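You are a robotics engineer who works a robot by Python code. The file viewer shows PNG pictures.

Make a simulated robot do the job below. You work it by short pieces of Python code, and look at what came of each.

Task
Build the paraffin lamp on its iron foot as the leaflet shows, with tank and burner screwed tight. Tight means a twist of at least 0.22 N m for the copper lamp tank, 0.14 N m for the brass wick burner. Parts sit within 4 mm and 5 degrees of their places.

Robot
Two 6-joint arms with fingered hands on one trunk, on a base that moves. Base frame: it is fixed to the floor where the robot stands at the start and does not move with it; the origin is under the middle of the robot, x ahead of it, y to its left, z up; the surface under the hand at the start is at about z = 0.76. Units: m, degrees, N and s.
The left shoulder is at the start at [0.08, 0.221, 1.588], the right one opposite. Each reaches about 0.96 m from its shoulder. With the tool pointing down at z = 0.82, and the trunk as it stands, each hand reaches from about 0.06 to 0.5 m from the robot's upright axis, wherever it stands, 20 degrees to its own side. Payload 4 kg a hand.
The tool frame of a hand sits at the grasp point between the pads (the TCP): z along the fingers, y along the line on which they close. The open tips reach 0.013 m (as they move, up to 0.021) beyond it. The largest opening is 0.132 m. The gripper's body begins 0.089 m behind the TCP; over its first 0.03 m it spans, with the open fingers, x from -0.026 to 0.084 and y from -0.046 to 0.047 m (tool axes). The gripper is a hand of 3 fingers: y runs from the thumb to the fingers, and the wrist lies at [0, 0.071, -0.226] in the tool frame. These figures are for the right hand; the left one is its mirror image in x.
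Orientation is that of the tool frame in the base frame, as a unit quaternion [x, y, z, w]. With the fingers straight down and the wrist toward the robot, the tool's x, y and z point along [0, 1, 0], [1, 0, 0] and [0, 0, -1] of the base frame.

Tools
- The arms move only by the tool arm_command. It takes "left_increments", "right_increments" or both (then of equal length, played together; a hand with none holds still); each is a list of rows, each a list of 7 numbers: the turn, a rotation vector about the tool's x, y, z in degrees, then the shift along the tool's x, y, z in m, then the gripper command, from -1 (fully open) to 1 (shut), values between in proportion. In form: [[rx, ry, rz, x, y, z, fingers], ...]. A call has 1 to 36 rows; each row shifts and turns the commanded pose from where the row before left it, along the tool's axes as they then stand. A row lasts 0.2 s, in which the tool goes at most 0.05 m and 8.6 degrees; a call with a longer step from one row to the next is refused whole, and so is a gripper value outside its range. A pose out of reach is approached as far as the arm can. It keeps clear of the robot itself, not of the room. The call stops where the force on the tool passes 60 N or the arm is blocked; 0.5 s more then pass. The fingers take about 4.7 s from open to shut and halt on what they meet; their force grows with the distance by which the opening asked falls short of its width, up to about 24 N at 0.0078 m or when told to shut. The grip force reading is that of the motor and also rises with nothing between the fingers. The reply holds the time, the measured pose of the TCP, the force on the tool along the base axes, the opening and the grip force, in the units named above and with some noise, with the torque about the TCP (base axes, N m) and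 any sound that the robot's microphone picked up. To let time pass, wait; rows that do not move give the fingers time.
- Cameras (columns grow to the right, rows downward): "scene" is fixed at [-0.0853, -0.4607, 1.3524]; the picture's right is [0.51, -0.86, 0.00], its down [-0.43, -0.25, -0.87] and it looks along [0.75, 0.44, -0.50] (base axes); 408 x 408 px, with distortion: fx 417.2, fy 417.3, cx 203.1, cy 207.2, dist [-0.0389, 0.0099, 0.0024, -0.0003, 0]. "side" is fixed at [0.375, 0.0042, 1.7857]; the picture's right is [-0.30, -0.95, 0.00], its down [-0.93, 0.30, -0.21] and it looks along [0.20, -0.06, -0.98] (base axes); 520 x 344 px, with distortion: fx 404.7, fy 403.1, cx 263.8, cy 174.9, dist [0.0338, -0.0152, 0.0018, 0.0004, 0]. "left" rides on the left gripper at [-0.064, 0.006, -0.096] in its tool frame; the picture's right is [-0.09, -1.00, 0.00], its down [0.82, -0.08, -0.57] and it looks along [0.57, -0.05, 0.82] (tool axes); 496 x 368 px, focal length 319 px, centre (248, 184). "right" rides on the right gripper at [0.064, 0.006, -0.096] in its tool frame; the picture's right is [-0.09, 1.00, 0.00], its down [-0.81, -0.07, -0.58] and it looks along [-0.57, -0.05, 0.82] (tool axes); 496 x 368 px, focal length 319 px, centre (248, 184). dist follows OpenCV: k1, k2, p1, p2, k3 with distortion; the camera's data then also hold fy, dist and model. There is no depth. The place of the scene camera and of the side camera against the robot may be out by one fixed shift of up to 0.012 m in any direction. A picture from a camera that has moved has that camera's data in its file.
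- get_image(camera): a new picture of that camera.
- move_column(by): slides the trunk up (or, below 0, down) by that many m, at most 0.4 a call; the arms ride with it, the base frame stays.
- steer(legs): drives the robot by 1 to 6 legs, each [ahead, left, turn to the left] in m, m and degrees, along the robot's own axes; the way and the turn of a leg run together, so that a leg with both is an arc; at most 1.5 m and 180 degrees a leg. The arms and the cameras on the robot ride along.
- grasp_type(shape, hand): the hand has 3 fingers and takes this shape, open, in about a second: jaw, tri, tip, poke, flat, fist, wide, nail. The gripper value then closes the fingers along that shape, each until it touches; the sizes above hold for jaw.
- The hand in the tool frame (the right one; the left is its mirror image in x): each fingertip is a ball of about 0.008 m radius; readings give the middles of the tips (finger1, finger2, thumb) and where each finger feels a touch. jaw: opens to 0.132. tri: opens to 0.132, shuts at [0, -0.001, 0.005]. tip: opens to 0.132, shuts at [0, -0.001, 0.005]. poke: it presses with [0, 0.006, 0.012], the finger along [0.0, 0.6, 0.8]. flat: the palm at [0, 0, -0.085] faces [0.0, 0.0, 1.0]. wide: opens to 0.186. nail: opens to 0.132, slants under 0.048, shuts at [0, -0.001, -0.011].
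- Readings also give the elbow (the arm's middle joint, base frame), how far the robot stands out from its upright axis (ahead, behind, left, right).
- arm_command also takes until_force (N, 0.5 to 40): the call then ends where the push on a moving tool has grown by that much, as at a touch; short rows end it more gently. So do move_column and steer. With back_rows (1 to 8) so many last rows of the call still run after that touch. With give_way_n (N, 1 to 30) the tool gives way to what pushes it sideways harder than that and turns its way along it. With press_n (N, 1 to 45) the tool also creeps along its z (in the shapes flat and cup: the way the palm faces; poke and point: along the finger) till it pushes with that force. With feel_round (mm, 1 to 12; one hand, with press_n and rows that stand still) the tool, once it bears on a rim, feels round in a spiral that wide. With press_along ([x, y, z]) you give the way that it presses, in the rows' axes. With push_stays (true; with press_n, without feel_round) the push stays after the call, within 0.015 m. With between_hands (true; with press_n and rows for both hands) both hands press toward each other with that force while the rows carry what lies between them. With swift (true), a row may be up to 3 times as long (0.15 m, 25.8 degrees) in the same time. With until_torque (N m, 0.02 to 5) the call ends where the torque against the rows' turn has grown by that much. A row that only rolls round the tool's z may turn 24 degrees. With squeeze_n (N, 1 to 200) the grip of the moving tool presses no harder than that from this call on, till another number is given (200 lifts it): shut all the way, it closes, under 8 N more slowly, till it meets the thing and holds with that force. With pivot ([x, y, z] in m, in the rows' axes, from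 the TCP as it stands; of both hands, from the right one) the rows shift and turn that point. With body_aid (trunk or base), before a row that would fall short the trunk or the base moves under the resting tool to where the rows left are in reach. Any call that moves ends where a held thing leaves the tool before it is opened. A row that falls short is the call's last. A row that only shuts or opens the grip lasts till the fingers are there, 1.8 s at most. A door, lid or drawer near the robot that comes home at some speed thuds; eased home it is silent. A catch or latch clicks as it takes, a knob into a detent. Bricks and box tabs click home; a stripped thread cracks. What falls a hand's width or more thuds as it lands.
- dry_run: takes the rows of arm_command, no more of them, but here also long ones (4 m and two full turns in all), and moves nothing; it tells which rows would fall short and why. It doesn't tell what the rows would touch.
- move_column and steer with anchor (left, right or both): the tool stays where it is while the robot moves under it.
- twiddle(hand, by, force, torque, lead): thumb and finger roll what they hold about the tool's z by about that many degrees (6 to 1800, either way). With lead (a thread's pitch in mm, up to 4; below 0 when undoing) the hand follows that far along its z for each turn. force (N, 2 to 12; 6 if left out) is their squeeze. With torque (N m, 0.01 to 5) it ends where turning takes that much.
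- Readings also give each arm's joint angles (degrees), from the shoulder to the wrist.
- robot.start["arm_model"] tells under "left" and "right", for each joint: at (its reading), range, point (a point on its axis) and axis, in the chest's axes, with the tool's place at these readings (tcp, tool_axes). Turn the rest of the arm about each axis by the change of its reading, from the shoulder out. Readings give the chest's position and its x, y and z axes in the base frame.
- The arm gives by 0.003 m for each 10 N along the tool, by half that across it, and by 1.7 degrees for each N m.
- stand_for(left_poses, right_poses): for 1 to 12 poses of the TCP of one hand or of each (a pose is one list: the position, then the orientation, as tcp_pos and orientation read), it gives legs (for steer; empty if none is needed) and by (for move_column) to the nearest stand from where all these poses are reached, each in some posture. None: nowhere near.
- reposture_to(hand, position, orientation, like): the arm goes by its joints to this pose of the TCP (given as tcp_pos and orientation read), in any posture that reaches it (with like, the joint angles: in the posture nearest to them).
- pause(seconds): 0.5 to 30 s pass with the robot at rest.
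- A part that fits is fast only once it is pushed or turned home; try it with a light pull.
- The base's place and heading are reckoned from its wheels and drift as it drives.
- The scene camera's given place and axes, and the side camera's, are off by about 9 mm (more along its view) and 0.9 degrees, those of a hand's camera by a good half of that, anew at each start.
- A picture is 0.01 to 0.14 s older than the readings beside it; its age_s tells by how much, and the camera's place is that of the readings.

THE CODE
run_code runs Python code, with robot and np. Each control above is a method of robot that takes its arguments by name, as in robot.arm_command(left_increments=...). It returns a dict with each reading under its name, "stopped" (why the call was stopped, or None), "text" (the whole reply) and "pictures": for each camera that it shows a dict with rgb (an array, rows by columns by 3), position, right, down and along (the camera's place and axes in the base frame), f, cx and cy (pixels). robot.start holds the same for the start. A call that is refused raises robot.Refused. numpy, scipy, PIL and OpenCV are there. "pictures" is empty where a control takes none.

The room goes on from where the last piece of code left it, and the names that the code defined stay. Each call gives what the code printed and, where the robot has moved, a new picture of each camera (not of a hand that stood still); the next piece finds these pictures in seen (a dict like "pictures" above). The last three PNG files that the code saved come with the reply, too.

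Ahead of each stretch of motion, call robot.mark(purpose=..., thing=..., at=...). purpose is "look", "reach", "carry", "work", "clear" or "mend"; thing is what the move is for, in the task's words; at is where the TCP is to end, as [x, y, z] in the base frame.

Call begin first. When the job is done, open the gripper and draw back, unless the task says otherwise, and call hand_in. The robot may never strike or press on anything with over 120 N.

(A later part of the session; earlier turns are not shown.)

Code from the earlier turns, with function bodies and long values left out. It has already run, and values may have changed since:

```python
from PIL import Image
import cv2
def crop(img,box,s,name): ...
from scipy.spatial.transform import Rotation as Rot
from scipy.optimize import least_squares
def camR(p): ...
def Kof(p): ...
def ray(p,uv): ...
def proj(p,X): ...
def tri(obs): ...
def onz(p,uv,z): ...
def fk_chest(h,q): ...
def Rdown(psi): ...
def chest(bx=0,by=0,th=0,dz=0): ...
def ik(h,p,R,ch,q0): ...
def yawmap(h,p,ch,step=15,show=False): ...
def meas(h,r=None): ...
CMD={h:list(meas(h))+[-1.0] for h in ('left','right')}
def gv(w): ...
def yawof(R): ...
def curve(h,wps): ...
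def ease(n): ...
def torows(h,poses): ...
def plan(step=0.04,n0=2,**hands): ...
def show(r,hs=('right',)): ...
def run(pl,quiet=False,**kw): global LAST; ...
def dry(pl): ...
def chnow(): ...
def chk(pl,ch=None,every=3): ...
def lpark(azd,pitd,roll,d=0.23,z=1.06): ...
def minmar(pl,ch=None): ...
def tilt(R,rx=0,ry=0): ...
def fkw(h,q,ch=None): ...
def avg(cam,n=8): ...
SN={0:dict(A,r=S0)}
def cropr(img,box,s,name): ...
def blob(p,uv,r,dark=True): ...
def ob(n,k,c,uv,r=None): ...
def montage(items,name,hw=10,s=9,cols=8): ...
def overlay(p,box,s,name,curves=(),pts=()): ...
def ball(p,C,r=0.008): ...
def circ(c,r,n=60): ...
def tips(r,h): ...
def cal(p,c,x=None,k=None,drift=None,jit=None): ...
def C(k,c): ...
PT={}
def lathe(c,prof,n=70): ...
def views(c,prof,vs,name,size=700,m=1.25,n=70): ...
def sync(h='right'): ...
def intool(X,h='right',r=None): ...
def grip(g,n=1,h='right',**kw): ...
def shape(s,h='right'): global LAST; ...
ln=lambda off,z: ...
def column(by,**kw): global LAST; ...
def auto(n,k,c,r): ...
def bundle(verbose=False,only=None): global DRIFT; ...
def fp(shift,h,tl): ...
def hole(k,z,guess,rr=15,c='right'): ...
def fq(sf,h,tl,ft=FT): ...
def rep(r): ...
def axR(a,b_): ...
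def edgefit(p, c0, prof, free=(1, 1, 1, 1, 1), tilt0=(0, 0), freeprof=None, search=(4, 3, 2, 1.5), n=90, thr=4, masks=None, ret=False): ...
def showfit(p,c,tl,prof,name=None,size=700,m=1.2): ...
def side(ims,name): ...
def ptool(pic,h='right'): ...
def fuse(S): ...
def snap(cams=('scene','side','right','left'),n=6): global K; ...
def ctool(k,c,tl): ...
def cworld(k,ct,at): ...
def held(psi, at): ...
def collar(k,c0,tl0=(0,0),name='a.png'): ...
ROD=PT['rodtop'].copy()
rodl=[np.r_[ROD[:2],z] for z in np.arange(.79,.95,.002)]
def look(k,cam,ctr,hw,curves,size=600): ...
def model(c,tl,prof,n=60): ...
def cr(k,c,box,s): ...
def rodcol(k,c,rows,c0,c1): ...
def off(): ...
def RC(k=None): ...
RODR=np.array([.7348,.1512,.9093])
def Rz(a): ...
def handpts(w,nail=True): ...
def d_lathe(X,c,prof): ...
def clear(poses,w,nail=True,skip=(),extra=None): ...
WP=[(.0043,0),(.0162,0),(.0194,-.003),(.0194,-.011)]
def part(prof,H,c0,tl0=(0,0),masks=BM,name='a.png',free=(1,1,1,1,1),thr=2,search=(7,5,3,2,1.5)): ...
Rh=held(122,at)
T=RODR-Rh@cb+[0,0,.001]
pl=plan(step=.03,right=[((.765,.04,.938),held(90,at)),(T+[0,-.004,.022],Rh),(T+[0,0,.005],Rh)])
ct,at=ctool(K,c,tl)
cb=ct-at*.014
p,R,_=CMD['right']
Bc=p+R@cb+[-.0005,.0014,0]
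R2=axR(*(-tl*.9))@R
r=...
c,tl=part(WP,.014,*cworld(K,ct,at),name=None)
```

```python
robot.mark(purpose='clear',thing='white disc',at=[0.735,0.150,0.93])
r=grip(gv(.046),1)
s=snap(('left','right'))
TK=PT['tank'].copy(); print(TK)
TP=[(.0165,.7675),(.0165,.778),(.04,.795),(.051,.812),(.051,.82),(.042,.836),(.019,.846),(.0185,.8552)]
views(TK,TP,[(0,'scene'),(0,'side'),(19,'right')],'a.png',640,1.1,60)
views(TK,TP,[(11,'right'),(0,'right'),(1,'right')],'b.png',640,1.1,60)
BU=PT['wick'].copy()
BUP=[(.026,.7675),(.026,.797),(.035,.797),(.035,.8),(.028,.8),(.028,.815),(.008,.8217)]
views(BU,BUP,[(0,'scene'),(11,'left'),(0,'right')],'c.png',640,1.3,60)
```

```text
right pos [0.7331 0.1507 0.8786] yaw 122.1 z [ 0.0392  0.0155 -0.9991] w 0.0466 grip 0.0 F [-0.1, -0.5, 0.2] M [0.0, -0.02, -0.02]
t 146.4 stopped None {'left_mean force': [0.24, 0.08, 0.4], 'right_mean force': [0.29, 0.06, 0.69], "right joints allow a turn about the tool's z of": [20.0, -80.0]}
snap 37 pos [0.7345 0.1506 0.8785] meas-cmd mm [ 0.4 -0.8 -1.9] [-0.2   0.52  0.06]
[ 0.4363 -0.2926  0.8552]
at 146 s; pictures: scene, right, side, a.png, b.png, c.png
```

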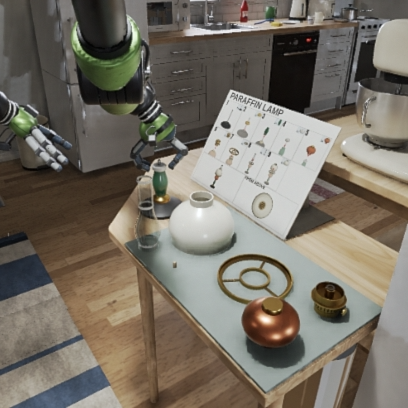

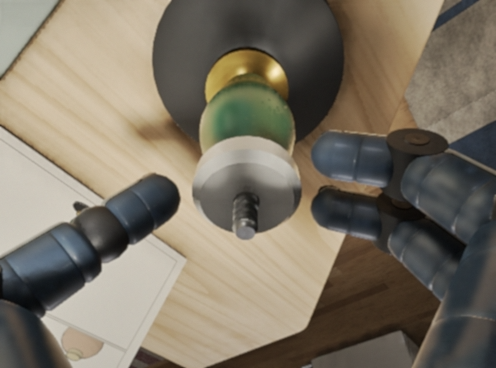

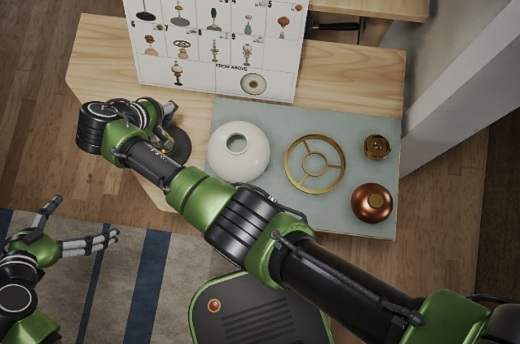

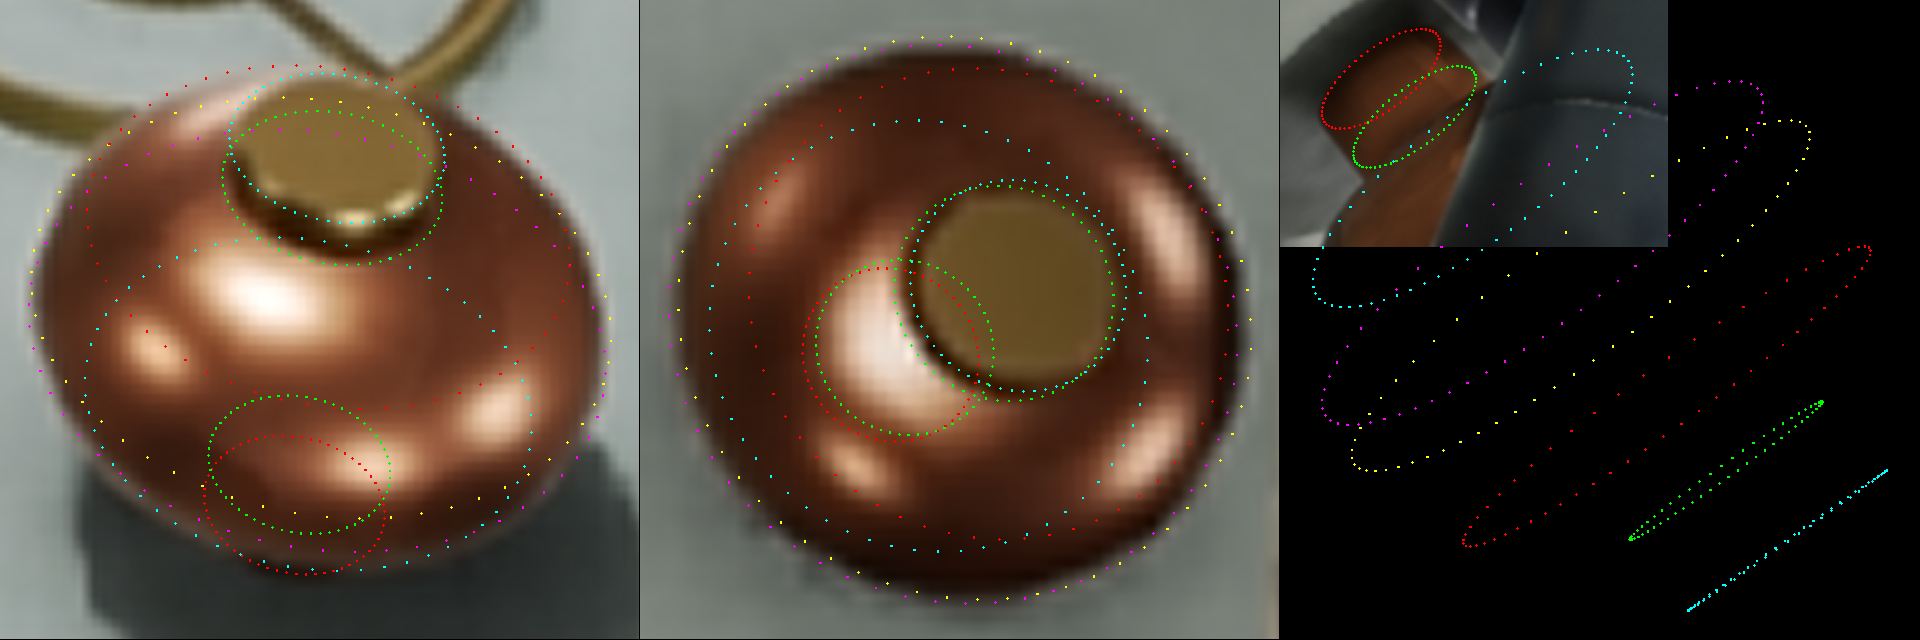

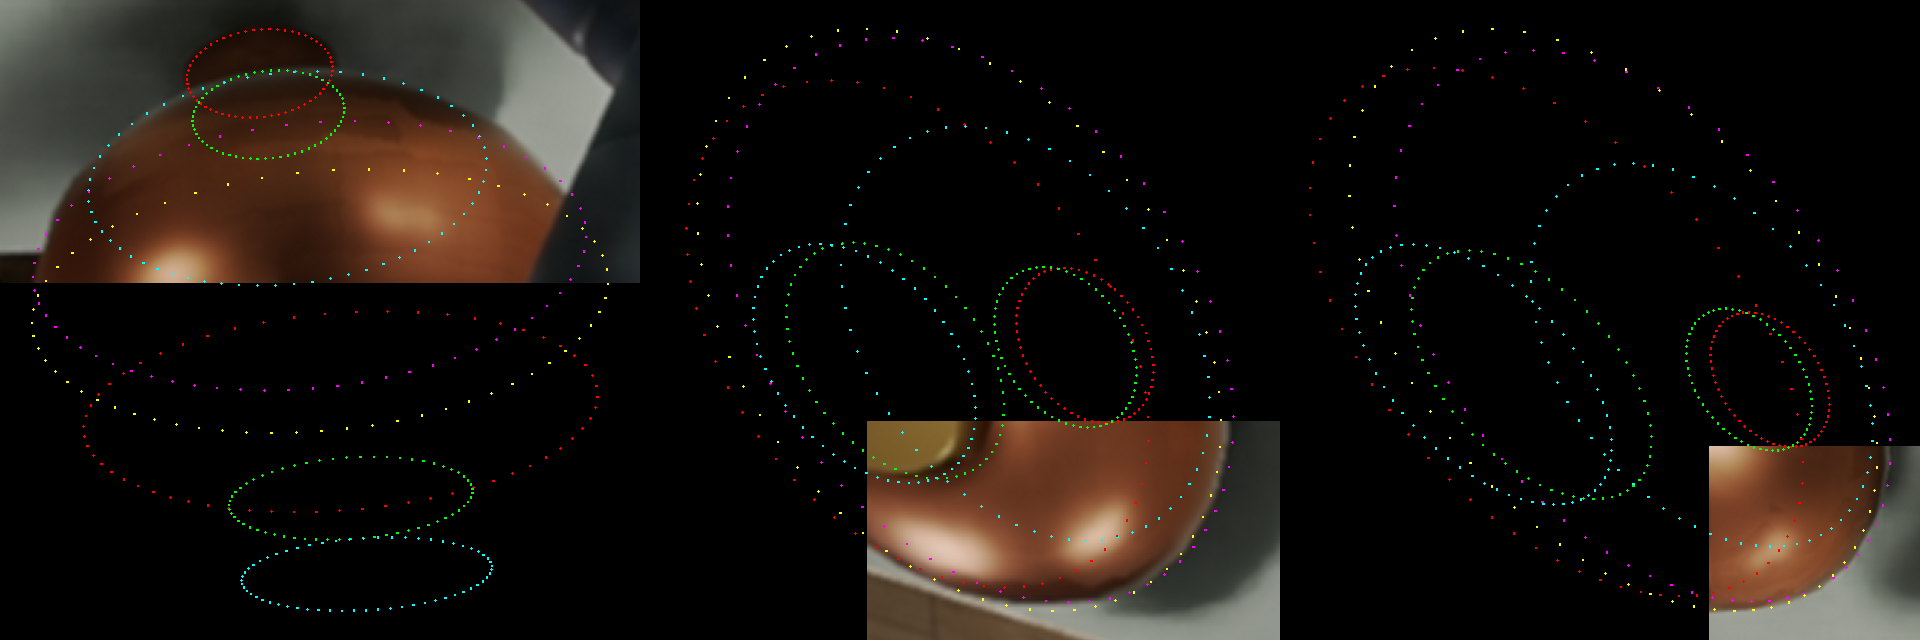

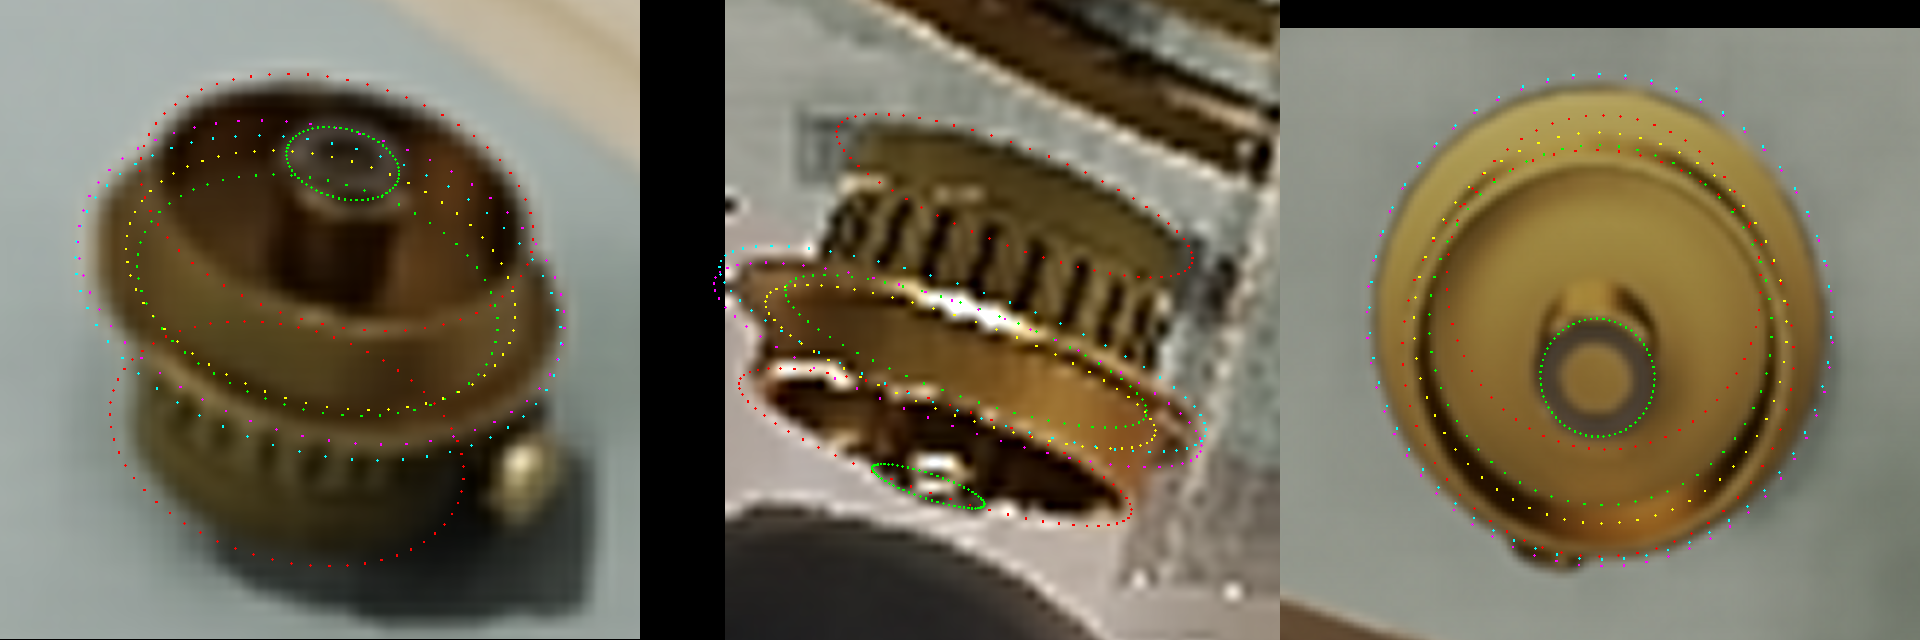

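```python
def vline(o1,o2):
    (a,d),(b_,e)=ray(*o1),ray(*o2); t=np.linalg.solve(np.c_[d[:2],-e[:2]],(b_-a)[:2]); return (a+d*t[0])[:2]
print('wall',vline((C(1,'side'),(470,140)),(C(0,'right'),(223,250))),vline((C(1,'side'),(470,105)),(C(0,'right'),(269,250))),vline((C(0,'scene'),(372,330)),(C(0,'right'),(223,250))))
# spheroid fit of the tank from silhouettes
def sil(p,c,a,b_,n=60):
    D=np.array([a,a,b_]); e=(p['position']-c)/D; L=np.linalg.norm(e); u=e/L; x=np.cross(u,[0.1,0.2,1]);x/=np.linalg.norm(x);y=np.cross(u,x); t=np.linspace(0,2*np.pi,n,endpoint=False)[:,None]
    return c+D*(u/L+np.sqrt(1-1/L**2)*(x*np.cos(t)+y*np.sin(t)))
def copper_edge(p,box):
    f=cv2.resize(p['f32'].astype(np.float32),None,fx=4,fy=4,interpolation=cv2.INTER_CUBIC); m=((f[...,0]-f[...,1])>0.16*f[...,0]+2).astype(np.uint8)
    mm=np.zeros_like(m); mm[box[1]*4:box[3]*4,box[0]*4:box[2]*4]=1; cs,_=cv2.findContours(m*mm,cv2.RETR_EXTERNAL,cv2.CHAIN_APPROX_NONE); c=max(cs,key=cv2.contourArea)[:,0][::6]; c=(c+.5)/4
    return c[(c[:,0]>2)&(c[:,1]>2)&(c[:,1]<p['rgb'].shape[0]-2)]
DD=[]
for k,cam,box in ((0,'scene',(238,292,304,352)),(0,'side',(348,178,398,228)),(11,'right',(230,290,430,368)),(20,'right',(230,295,440,368)),(15,'right',(250,305,440,368)),(0,'right',(0,0,120,60))):
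    p=C(k,cam); DD.append((p,np.array([ray(p,u)[1] for u in copper_edge(p,box)])))
def rs(x):
    out=[]
    for p,d in DD:
        D=np.array([x[3],x[3],x[4]]); e=(p['position']-x[:3])/D; dd=d/D; dd/=np.linalg.norm(dd,axis=1)[:,None]; out.append((np.linalg.norm(np.cross(e,dd),axis=1)-1)*45)
    return np.concatenate(out+[(x[:2]-TK[:2])*4000])
x=least_squares(rs,np.r_[TK[:2],.814,.05,.035],loss='cauchy',f_scale=.7,x_scale=.002).x; print(x)
side([look(k,cam,x[:3],.07,[sil(C(k,cam),x[:3],x[3],x[4])]) for k,cam in ((0,'scene'),(11,'right'),(20,'right'))],'a.png')
```

```text
wall [ 0.5195 -0.6036] [ 0.5801 -0.5616] [ 0.5501 -0.4499]
[ 0.4362 -0.2927  0.8157  0.0493  0.0321]
at 146 s; pictures: a.png
```

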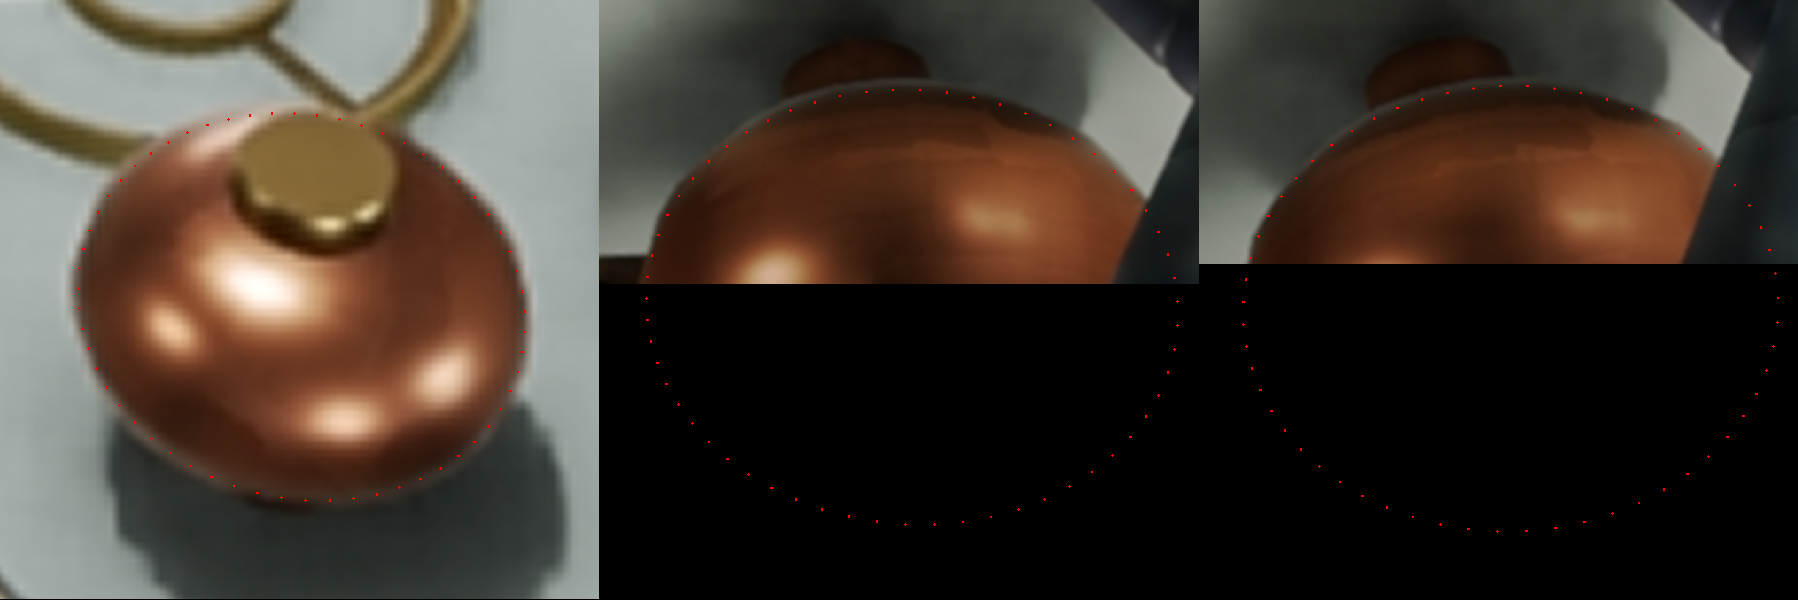

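```python
TC=x[:3].copy()
vl=lambda xy:[np.r_[xy,z] for z in np.arange(0,1.3,.02)]
cs=[vl(q) for q in ((.5195,-.6036),(.5801,-.5616),(.5501,-.4499))]
side([overlay(C(1,'side'),(340,0,520,260),3.4,None,cs),overlay(C(1,'scene'),(300,100,408,408),2.9,None,cs),overlay(C(0,'right'),(150,60,420,368),2.6,None,[c_[:45] for c_ in cs])],'a.png')
```

```text
at 146 s; pictures: a.png
```

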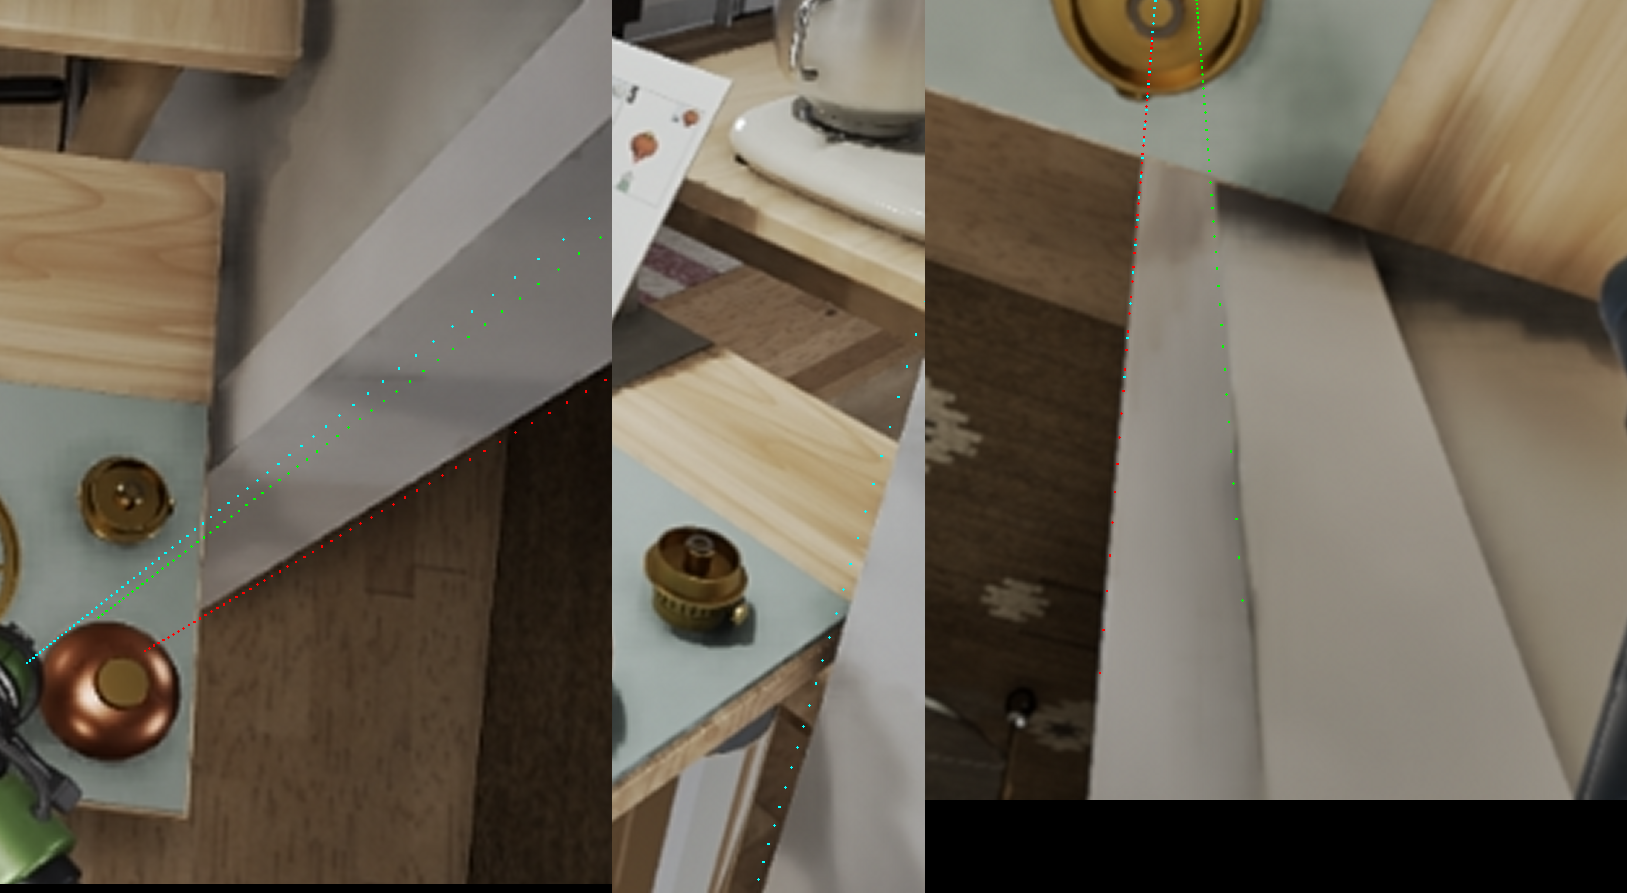

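```python
WB=vline((C(1,'side'),(340+400/3.4,300/3.4)),(C(0,'right'),(269,250))); print(WB,vline((C(0,'scene'),(300+225/2.9,100+665/2.9)),(C(0,'right'),(269,250))))
WALL=(np.array([WB,WB+[.455,-.207],WB+[.4,-.335],WB+[-.058,-.128]])*1000).astype(np.float32)
_clear=clear
def clear(poses,w,nail=True,skip=(),extra=None):
    out=_clear(poses,w,nail,skip,extra); H=handpts(w,nail); H=H if extra is None else np.vstack([H,extra])
    out['wall']=round(min(-cv2.pointPolygonTest(WALL,(float(X[0]*1e3),float(X[1]*1e3)),True)-h*1e3 for p,R,*_ in poses for X,h in zip(p+H[:,:3]@R.T,H[:,3])))
    return out
p,R,_=CMD['right']
pl=plan(right=[(np.r_[p[:2],.925],122),((.715,.10,.972),122,gv(.06)),((.60,-.08,.975),122,gv(.1)),((TC[0]+.012,TC[1]+.018,.92),120,gv(.125)),((TC[0],TC[1],.88),120,gv(.125))]); print(minmar(pl),clear(pl[0]['right'][3:],.125,False)); dry(pl)
```

```text
[ 0.5805 -0.4472] [ 0.5805 -0.4586]
[('right', 23, np.float64(12.1), np.float64(0.0001), array([  25.,  -28.,    0.,  122.,  -25.,  -61., -139.]))] {'shade': 80, 'chim': 25, 'lamp': 58, 'tank': 38, 'burner': 69, 'leaflet': 171, 'wall': 110}
right hand would fall short: row 20, 21, 22, 23 (row 20: the arm would meet the robot's body; short by 0.01 m and 0.0 degrees; the last pose is in reach with the trunk moved by 0.1 m; with body_aid the robot looks for a place from which the rows are in reach)
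right fingertips at the last pose, as now bent (base frame): [[0.411, -0.274, 0.892], [0.432, -0.261, 0.892], [0.453, -0.322, 0.894]]
at 146 s; pictures: scene, side
```

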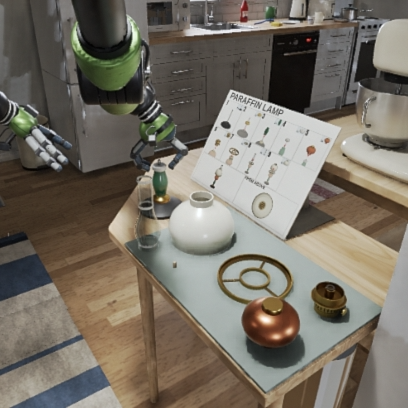

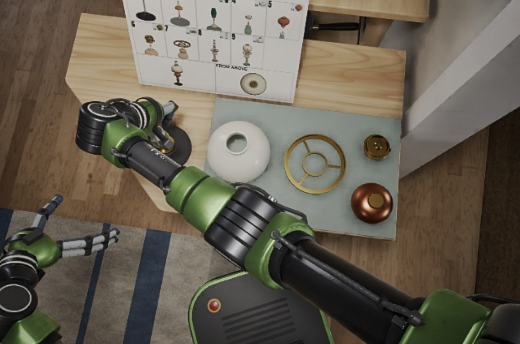

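```python
def yawrange(p,dz,minel=24):
    ch=chnow(); ch=(ch[0]+[0,0,dz],ch[1]); out=[]
    for sg in (-1,1):
        q=np.array([-36,35,0,54,-38,-91,-85.]); last=None
        for psi in np.arange(140,140+sg*330,sg*5):
            q,e,m=ik('right',p,Rdown(psi),ch,q)
            if e>1e-3 or m<2 or q[3]<minel: break
            last=int(psi)
        out.append(last)
    return out
for dz in (0,.02,.04,.06,.08,.11): print(dz,[yawrange(np.r_[RODR[:2],z],dz) for z in (.95,.96,1.02,1.03)])
```

```text
0 [[70, 200], [85, 200], [105, 200], [110, 200]]
0.02 [[80, 200], [75, 200], [100, 200], [105, 200]]
0.04 [[90, 200], [85, 200], [95, 200], [100, 200]]
0.06 [[100, 200], [95, 200], [85, 200], [90, 200]]
0.08 [[115, 200], [110, 200], [75, 200], [70, 200]]
0.11 [[130, 200], [125, 200], [90, 200], [85, 200]]
at 146 s; pictures: none, as the robot has not moved
```

```python
for psi in (95,80):
    pl=plan(right=[(np.r_[p[:2],.925],122),((.715,.10,.972),122,gv(.06)),((.60,-.08,.975),115,gv(.1)),((TC[0]+.012,TC[1]+.018,.92),psi+3,gv(.125)),((TC[0],TC[1],.88),psi,gv(.125))]); print(minmar(pl),clear(pl[0]['right'][3:],.125,False)); dry(pl)
```

```text
[('right', 23, np.float64(9.4), np.float64(0.0001), array([  20.,  -25.,    0.,  119.,  -37.,  -78., -112.]))] {'shade': 80, 'chim': 27, 'lamp': 58, 'tank': 38, 'burner': 93, 'leaflet': 171, 'wall': 129}
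right hand would fall short: row 22, 23 (row 22: the arm would meet the robot's body; short by 0.011 m and 1.0 degrees; the last pose is in reach with the trunk moved by -0.1 m; with body_aid the robot looks for a place from which the rows are in reach)
right fingertips at the last pose, as now bent (base frame): [[0.422, -0.265, 0.892], [0.446, -0.262, 0.892], [0.44, -0.326, 0.894]]
[('right', 23, np.float64(9.2), np.float64(0.0001), array([  19.,  -22.,    0.,  117.,  -40.,  -89., -100.]))] {'shade': 80, 'chim': 27, 'lamp': 58, 'tank': 38, 'burner': 110, 'leaflet': 171, 'wall': 142}
every row is in reach
right fingertips at the last pose, as now bent (base frame): [[0.431, -0.262, 0.892], [0.454, -0.266, 0.892], [0.432, -0.326, 0.894]]
at 146 s; pictures: scene, side
```

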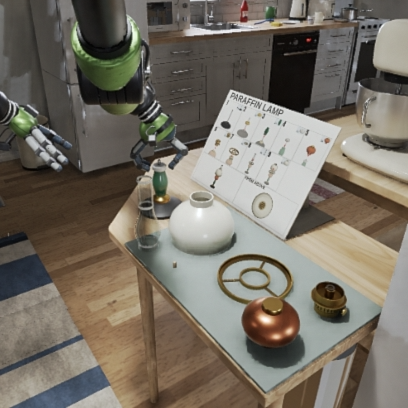

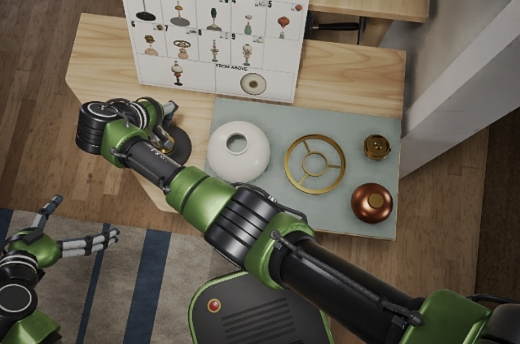

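```python
psi=72
wp=[(np.r_[p[:2],.925],122),((.715,.10,.972),122,gv(.06)),((.60,-.08,.975),115,gv(.1)),((TC[0]+.012,TC[1]+.018,.92),psi+5,gv(.125)),((TC[0],TC[1],.878),psi,gv(.125))]
pl2=plan(right=wp+[((TC[0],TC[1],.815),psi)]); t_=robot.dry_run(right_increments=pl2[1]['right'])['text']; print(t_,minmar(pl2))
assert t_.startswith('every')
robot.mark(purpose='reach',thing='copper lamp tank',at=[float(TC[0]),float(TC[1]),0.82])
r=run(plan(right=wp)); r=shape('jaw')
s=snap()
TCP_=[(.0172,0)]
o=edgefit(RC(),TK,TCP_,free=(1,1,0,0,0),freeprof=[(1,0)],search=(8,5,3,2)); print(o)
side([overlay(RC(),(80,20,420,300),3,None,model(o[0],(0,0),o[2])+[sil(RC(),np.r_[o[0][:2],TC[2]],.05,.033)]),cr(K,'left',(170,20,330,220),4)],'a.png')
```

```text
every row is in reach
right fingertips at the last pose, as now bent (base frame): [[0.435, -0.262, 0.827], [0.458, -0.269, 0.827], [0.427, -0.325, 0.829]] [('right', 26, np.float64(8.5), np.float64(0.0001), array([ 18., -19.,   0., 105., -40., -86., -87.]))]
right pos [ 0.4397 -0.2937  0.8772] yaw 72.4 z [-0.0091 -0.0067 -0.9999] w 0.126 grip 0.1 F [-0.5, 0.8, -0.6] M [-0.01, 0.0, 0.01]
t 151.9 stopped None {"right joints allow a turn about the tool's z of": [30.0, -10.0]}
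right pos [ 0.4371 -0.2951  0.8784] yaw 72.4 z [-0.0091 -0.0067 -0.9999] w 0.1317 grip 0.0 F [-0.3, -0.8, 0.4] M [-0.01, 0.03, 0.02]
t 152.8 stopped None {}
[[0.011, 0.0733, 0.0044], [-0.0118, 0.0742, 0.0054], [-0.0005, -0.0744, 0.0035]]
snap 38 pos [ 0.4376 -0.2948  0.8785] meas-cmd mm [ 1.4 -2.1  0.5] [-0.37  0.5   0.4 ]
(array([ 0.4373, -0.2924,  0.8552]), array([0., 0.]), array([[0.0177, 0.    ]]), (78, 0.43))
at 153 s; pictures: scene, right, side, a.png
```

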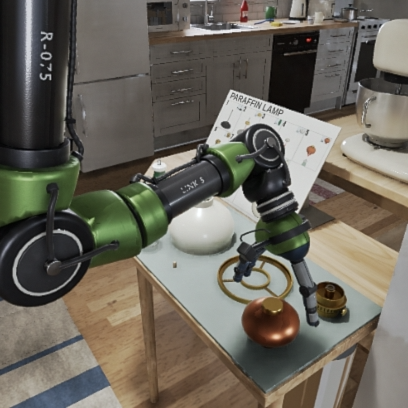

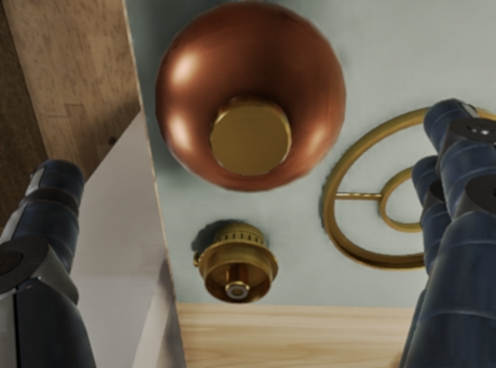

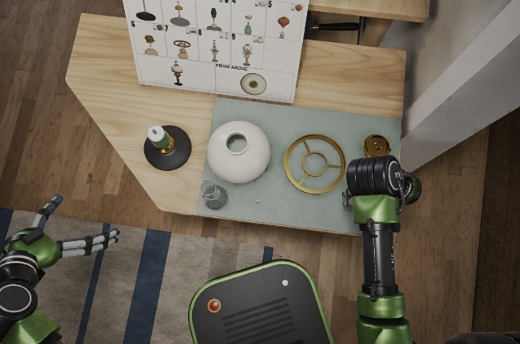

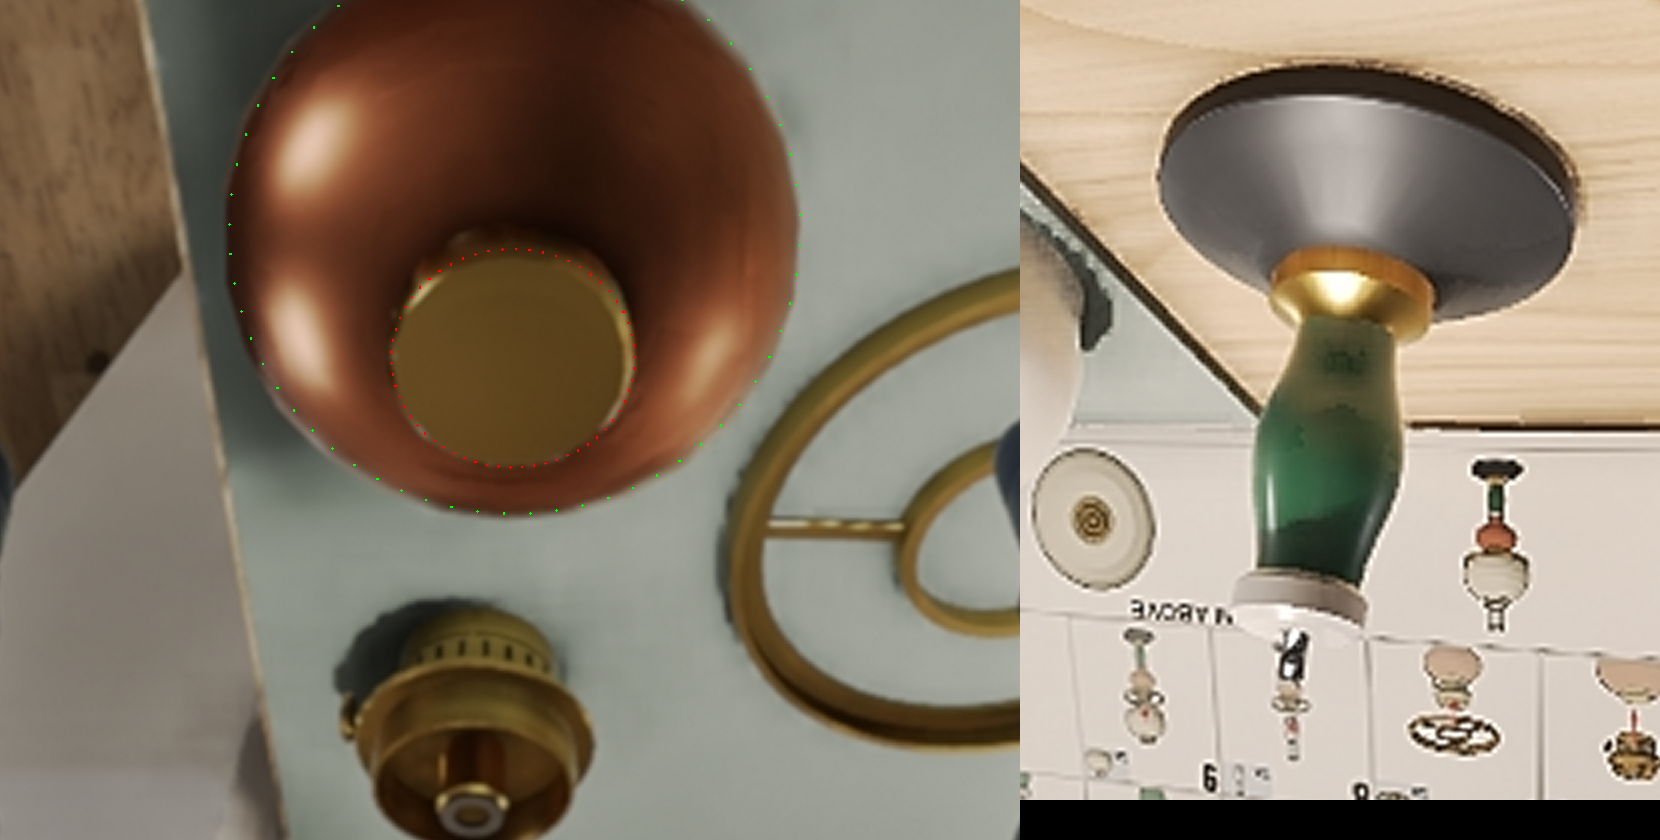

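```python
def resync(w=.7):
    p,R=meas('right',SN[K]['r']); c=CMD['right']; c[0]=c[0]+w*(p-c[0]); c[1]=Rot.from_rotvec(w*Rot.from_matrix(R@c[1].T).as_rotvec()).as_matrix()@c[1]
resync()
t=np.r_[o[0][:2],.8195]-Rdown(72)@np.array([-.0005,.0003,0])
r=run(plan(step=.02,right=[(t+[0,0,.035],72,gv(.125)),(t,72,gv(.114))]))
r=grip(1,2,squeeze_n=18); print(r['right_fingertips'],tips(r,'right'))
s=snap(('scene','right'))
TKP=[(.0177,0)]
o2=edgefit(RC(),o[0],TKP,free=(1,1,0,0,0),search=(8,5,3,2)); print(o2)
side([overlay(RC(),(60,20,440,340),2.5,None,model(o2[0],(0,0),TKP)+[sil(RC(),np.r_[o2[0][:2],TC[2]],.05,.033)]),cr(K,'scene',(225,265,320,360),8)],'a.png')
```

```text
right pos [ 0.4365 -0.2933  0.8197] yaw 71.9 z [-0.0023 -0.0017 -1.    ] w 0.1132 grip 0.1 F [-0.4, 0.1, -0.1] M [0.02, 0.0, -0.05]
t 154.4 stopped None {"right joints allow a turn about the tool's z of": [50.0, -20.0]}
right pos [ 0.4376 -0.2919  0.8206] yaw 71.9 z [-0.0023 -0.0017 -1.    ] w 0.0916 grip 17.9 F [0.3, -0.6, -1.4] M [-0.02, 0.0, 0.01]
t 156.1 stopped None {'left_mean force': [0.12, -0.07, 0.03], 'right_mean force': [-0.13, 0.11, -0.17], 'right_touch': [[0.0108, 0.0499, 0.0046], [-0.0094, 0.05, 0.004], [0.0012, -0.0492, 0.0035]], "right joints allow a turn about the tool's z of": [50.0, -20.0]}
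[[0.0117, 0.0553, 0.0046], [-0.0117, 0.0554, 0.005], [0.0, -0.0554, 0.0036]] [[ 0.4436 -0.2357  0.8159]
 [ 0.4659 -0.2429  0.8155]
 [ 0.4204 -0.3446  0.8171]]
snap 39 pos [ 0.4382 -0.2922  0.8197] meas-cmd mm [1.4 0.4 0.2] [-0.06  0.08 -0.09]
(array([ 0.4383, -0.2913,  0.8552]), array([0., 0.]), array([[0.0177, 0.    ]]), (65, 0.49))
at 156 s; pictures: scene, right, side, a.png
```

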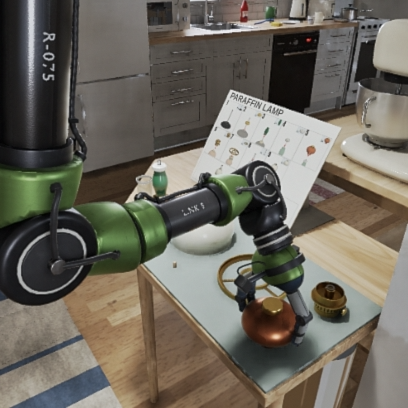

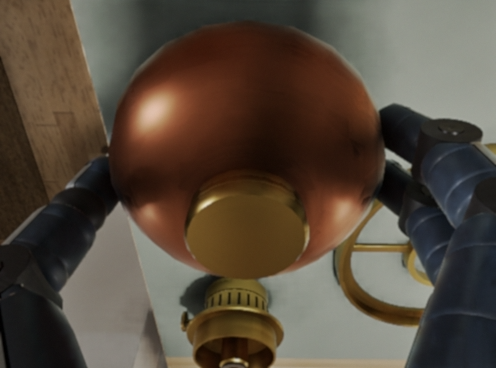

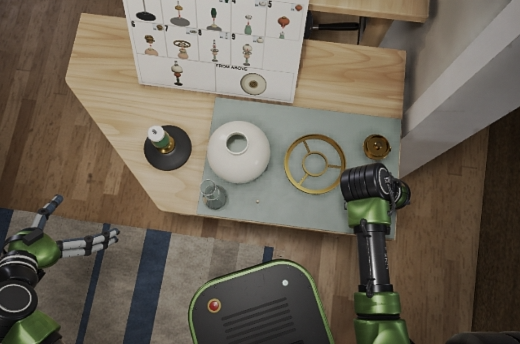

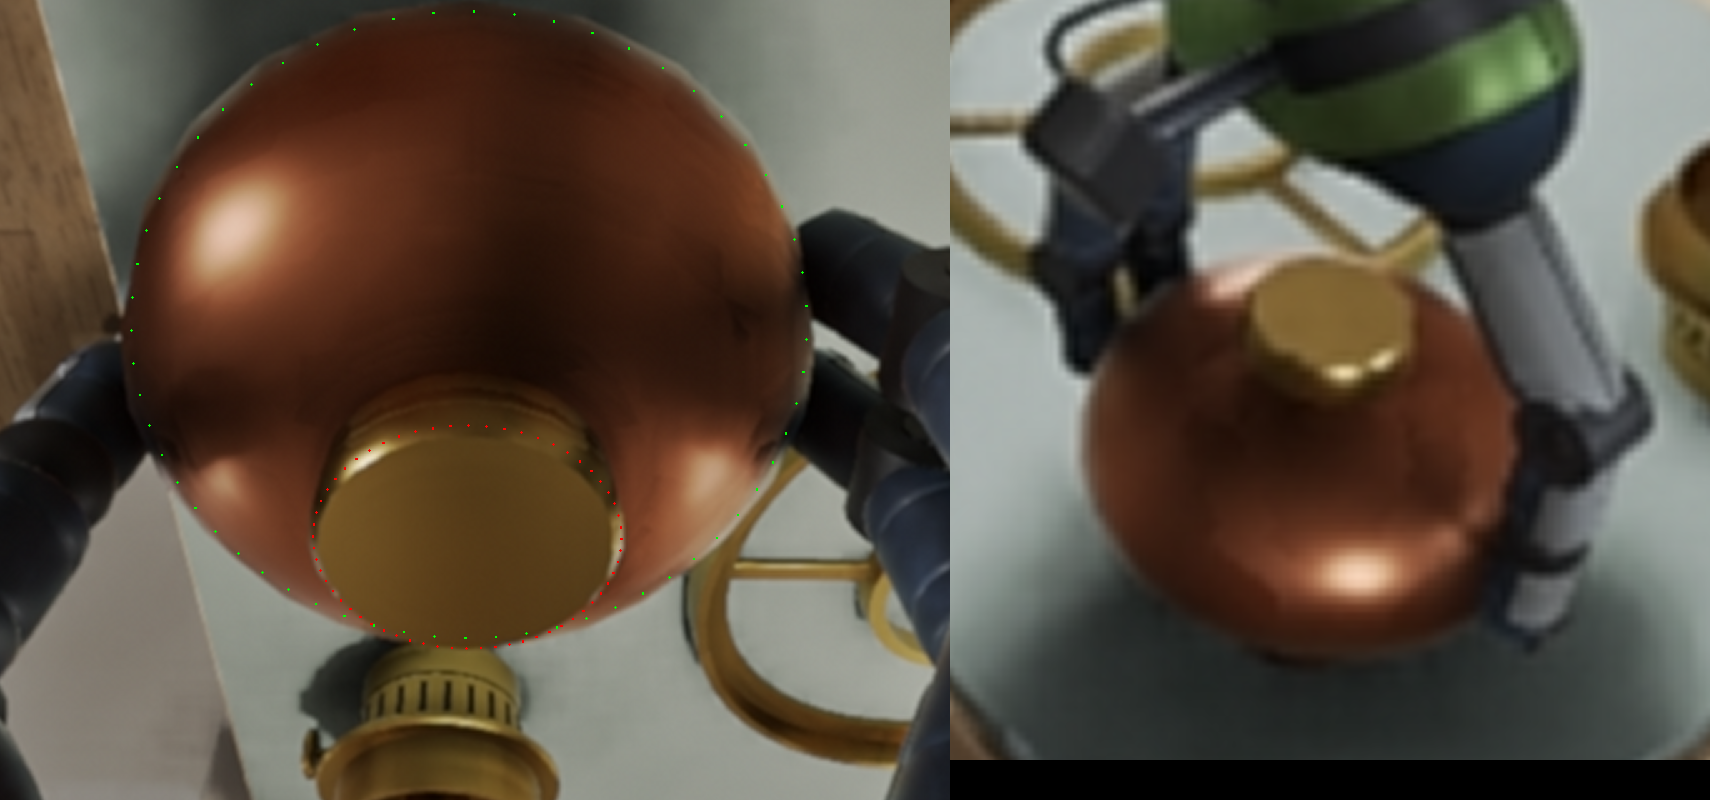

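```python
ct,at=ctool(K,o2[0],(0,0)); cb=ct-at*.088; print(ct,at,cb); KT=K
robot.mark(purpose='carry',thing='copper lamp tank',at=[.7346,.1507,0.95])
RODR=np.array([.7346,.1508,.9088])
p,R,_=CMD['right']; Rh=held(196,at); T=RODR-Rh@cb
save=list(CMD['right']); CMD['right'][0]=p+[0,0,.03]
pl=plan(step=.035,right=[((.47,-.24,.925),85),((.60,-.075,.995),135),((.715,.115,.997),185),(T+[0,0,.022],Rh),(T+[0,0,.006],Rh)]); print(minmar(pl),clear(pl[0]['right'],.1,False,skip=('tank',),extra=[[0,0,.005,.05],[0,0,.036,.017]]))
CMD['right']=save
r=run(plan(step=.012,right=[(p+[0,0,.03],R)]))
im=robot.get_image(camera='right')['pictures']['right']['rgb']
side([cr(KT,'right',(60,0,440,340),2),Image.fromarray(im).crop((60,0,440,340)).resize((760,680),Image.BICUBIC)],'a.png'); dry(pl)
```

```text
[ 0.0002  0.0008 -0.0355] [ 0.001  -0.0014 -1.    ] [0.0001 0.001  0.0525]
[('right', 23, np.float64(8.7), np.float64(0.0), array([ -32.,   24.,    0.,   81.,  -12.,  -66., -163.]))] {'shade': 60, 'chim': 44, 'lamp': 2, 'burner': 65, 'leaflet': 194, 'wall': 160}
right pos [ 0.4374 -0.2941  0.8498] yaw 71.9 z [-0.0023 -0.0017 -1.    ] w 0.0917 grip 18.1 F [-0.7, 0.3, -1.7] M [0.0, 0.0, 0.0]
t 157.3 stopped None {'right_touch': [[0.0108, 0.0501, 0.0036], [-0.01, 0.0499, 0.0039], [0.0014, -0.0483, 0.0024]], "right joints allow a turn about the tool's z of": [40.0, -10.0]}
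every row is in reach
right fingertips at the last pose, as now bent (base frame): [[0.686, 0.124, 0.962], [0.68, 0.147, 0.962], [0.789, 0.166, 0.964]]
at 157 s; pictures: scene, right, side, a.png
```

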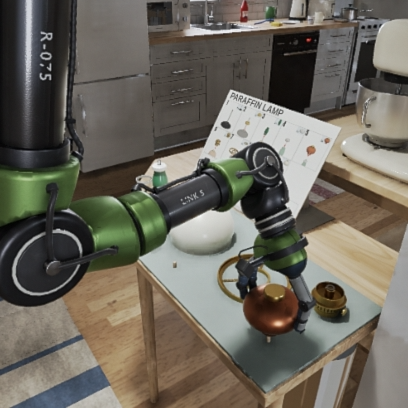

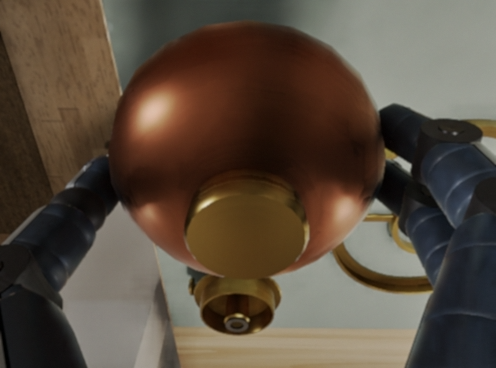

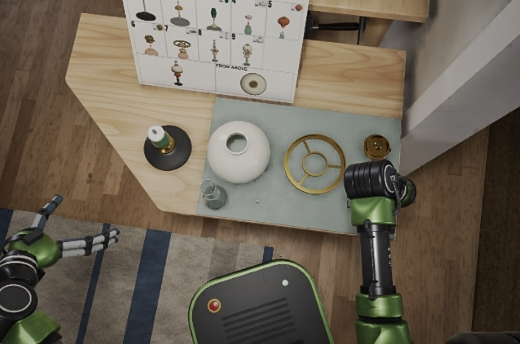

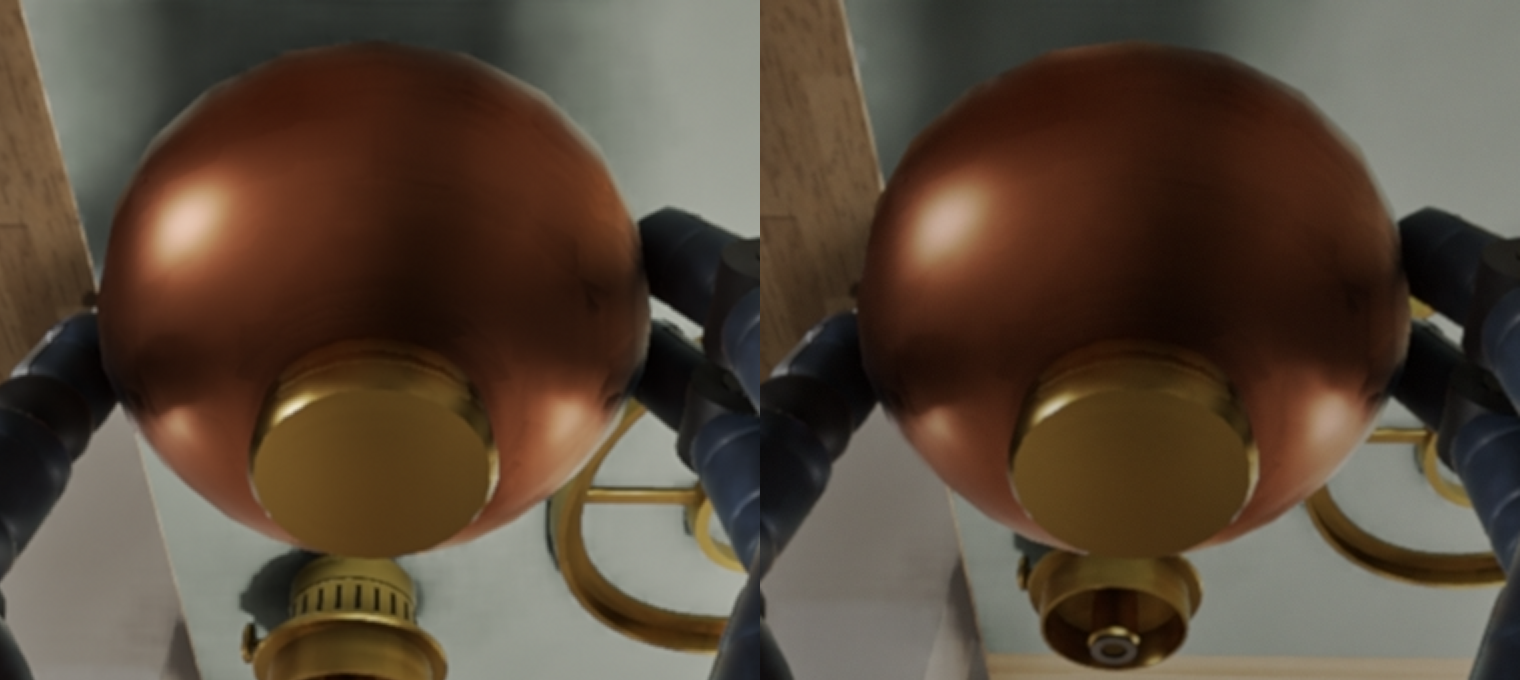

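```python
r=run(pl)
s=snap()
c,tl=cworld(K,ct,at); o2=edgefit(RC(),c,TKP,free=(1,1,0,0,0),search=(5,3,2)); print(c,o2[0],c-axR(*tl)[:,2]*.088,tl)
TM=[(.0177,0),(.0503,-.0397),(.0165,-.088)]
side([look(K,'left',ROD+[0,0,.008],.035,[rodl]+model(c,tl,TM),650),look(K,'scene',ROD+[0,0,.008],.05,[rodl]+model(c,tl,TM),650),look(K,'left',ROD+[0,0,.04],.08,[rodl]+model(c,tl,TM),650)],'a.png')
```

```text
right pos [0.7366 0.1519 0.9678] yaw -164.2 z [ 0.0032 -0.0024 -1.    ] w 0.0916 grip 17.4 F [0.7, -0.5, -2.1] M [0.01, 0.0, 0.02]
t 163.0 stopped None {'right_touch': [[0.0103, 0.0498, 0.0047], [-0.0094, 0.0499, 0.0042], [0.001, -0.0493, 0.003]], "right joints allow a turn about the tool's z of": [150.0, 0.0]}
snap 40 pos [0.7362 0.1519 0.9684] meas-cmd mm [0.8 0.8 1.1] [-0.08 -0.14 -0.24]
[0.7353 0.1516 1.0039] [0.7352 0.1533 1.0039] [0.7355 0.1515 0.9159] [-0.0014 -0.0025]
at 163 s; pictures: scene, right, side, a.png
```

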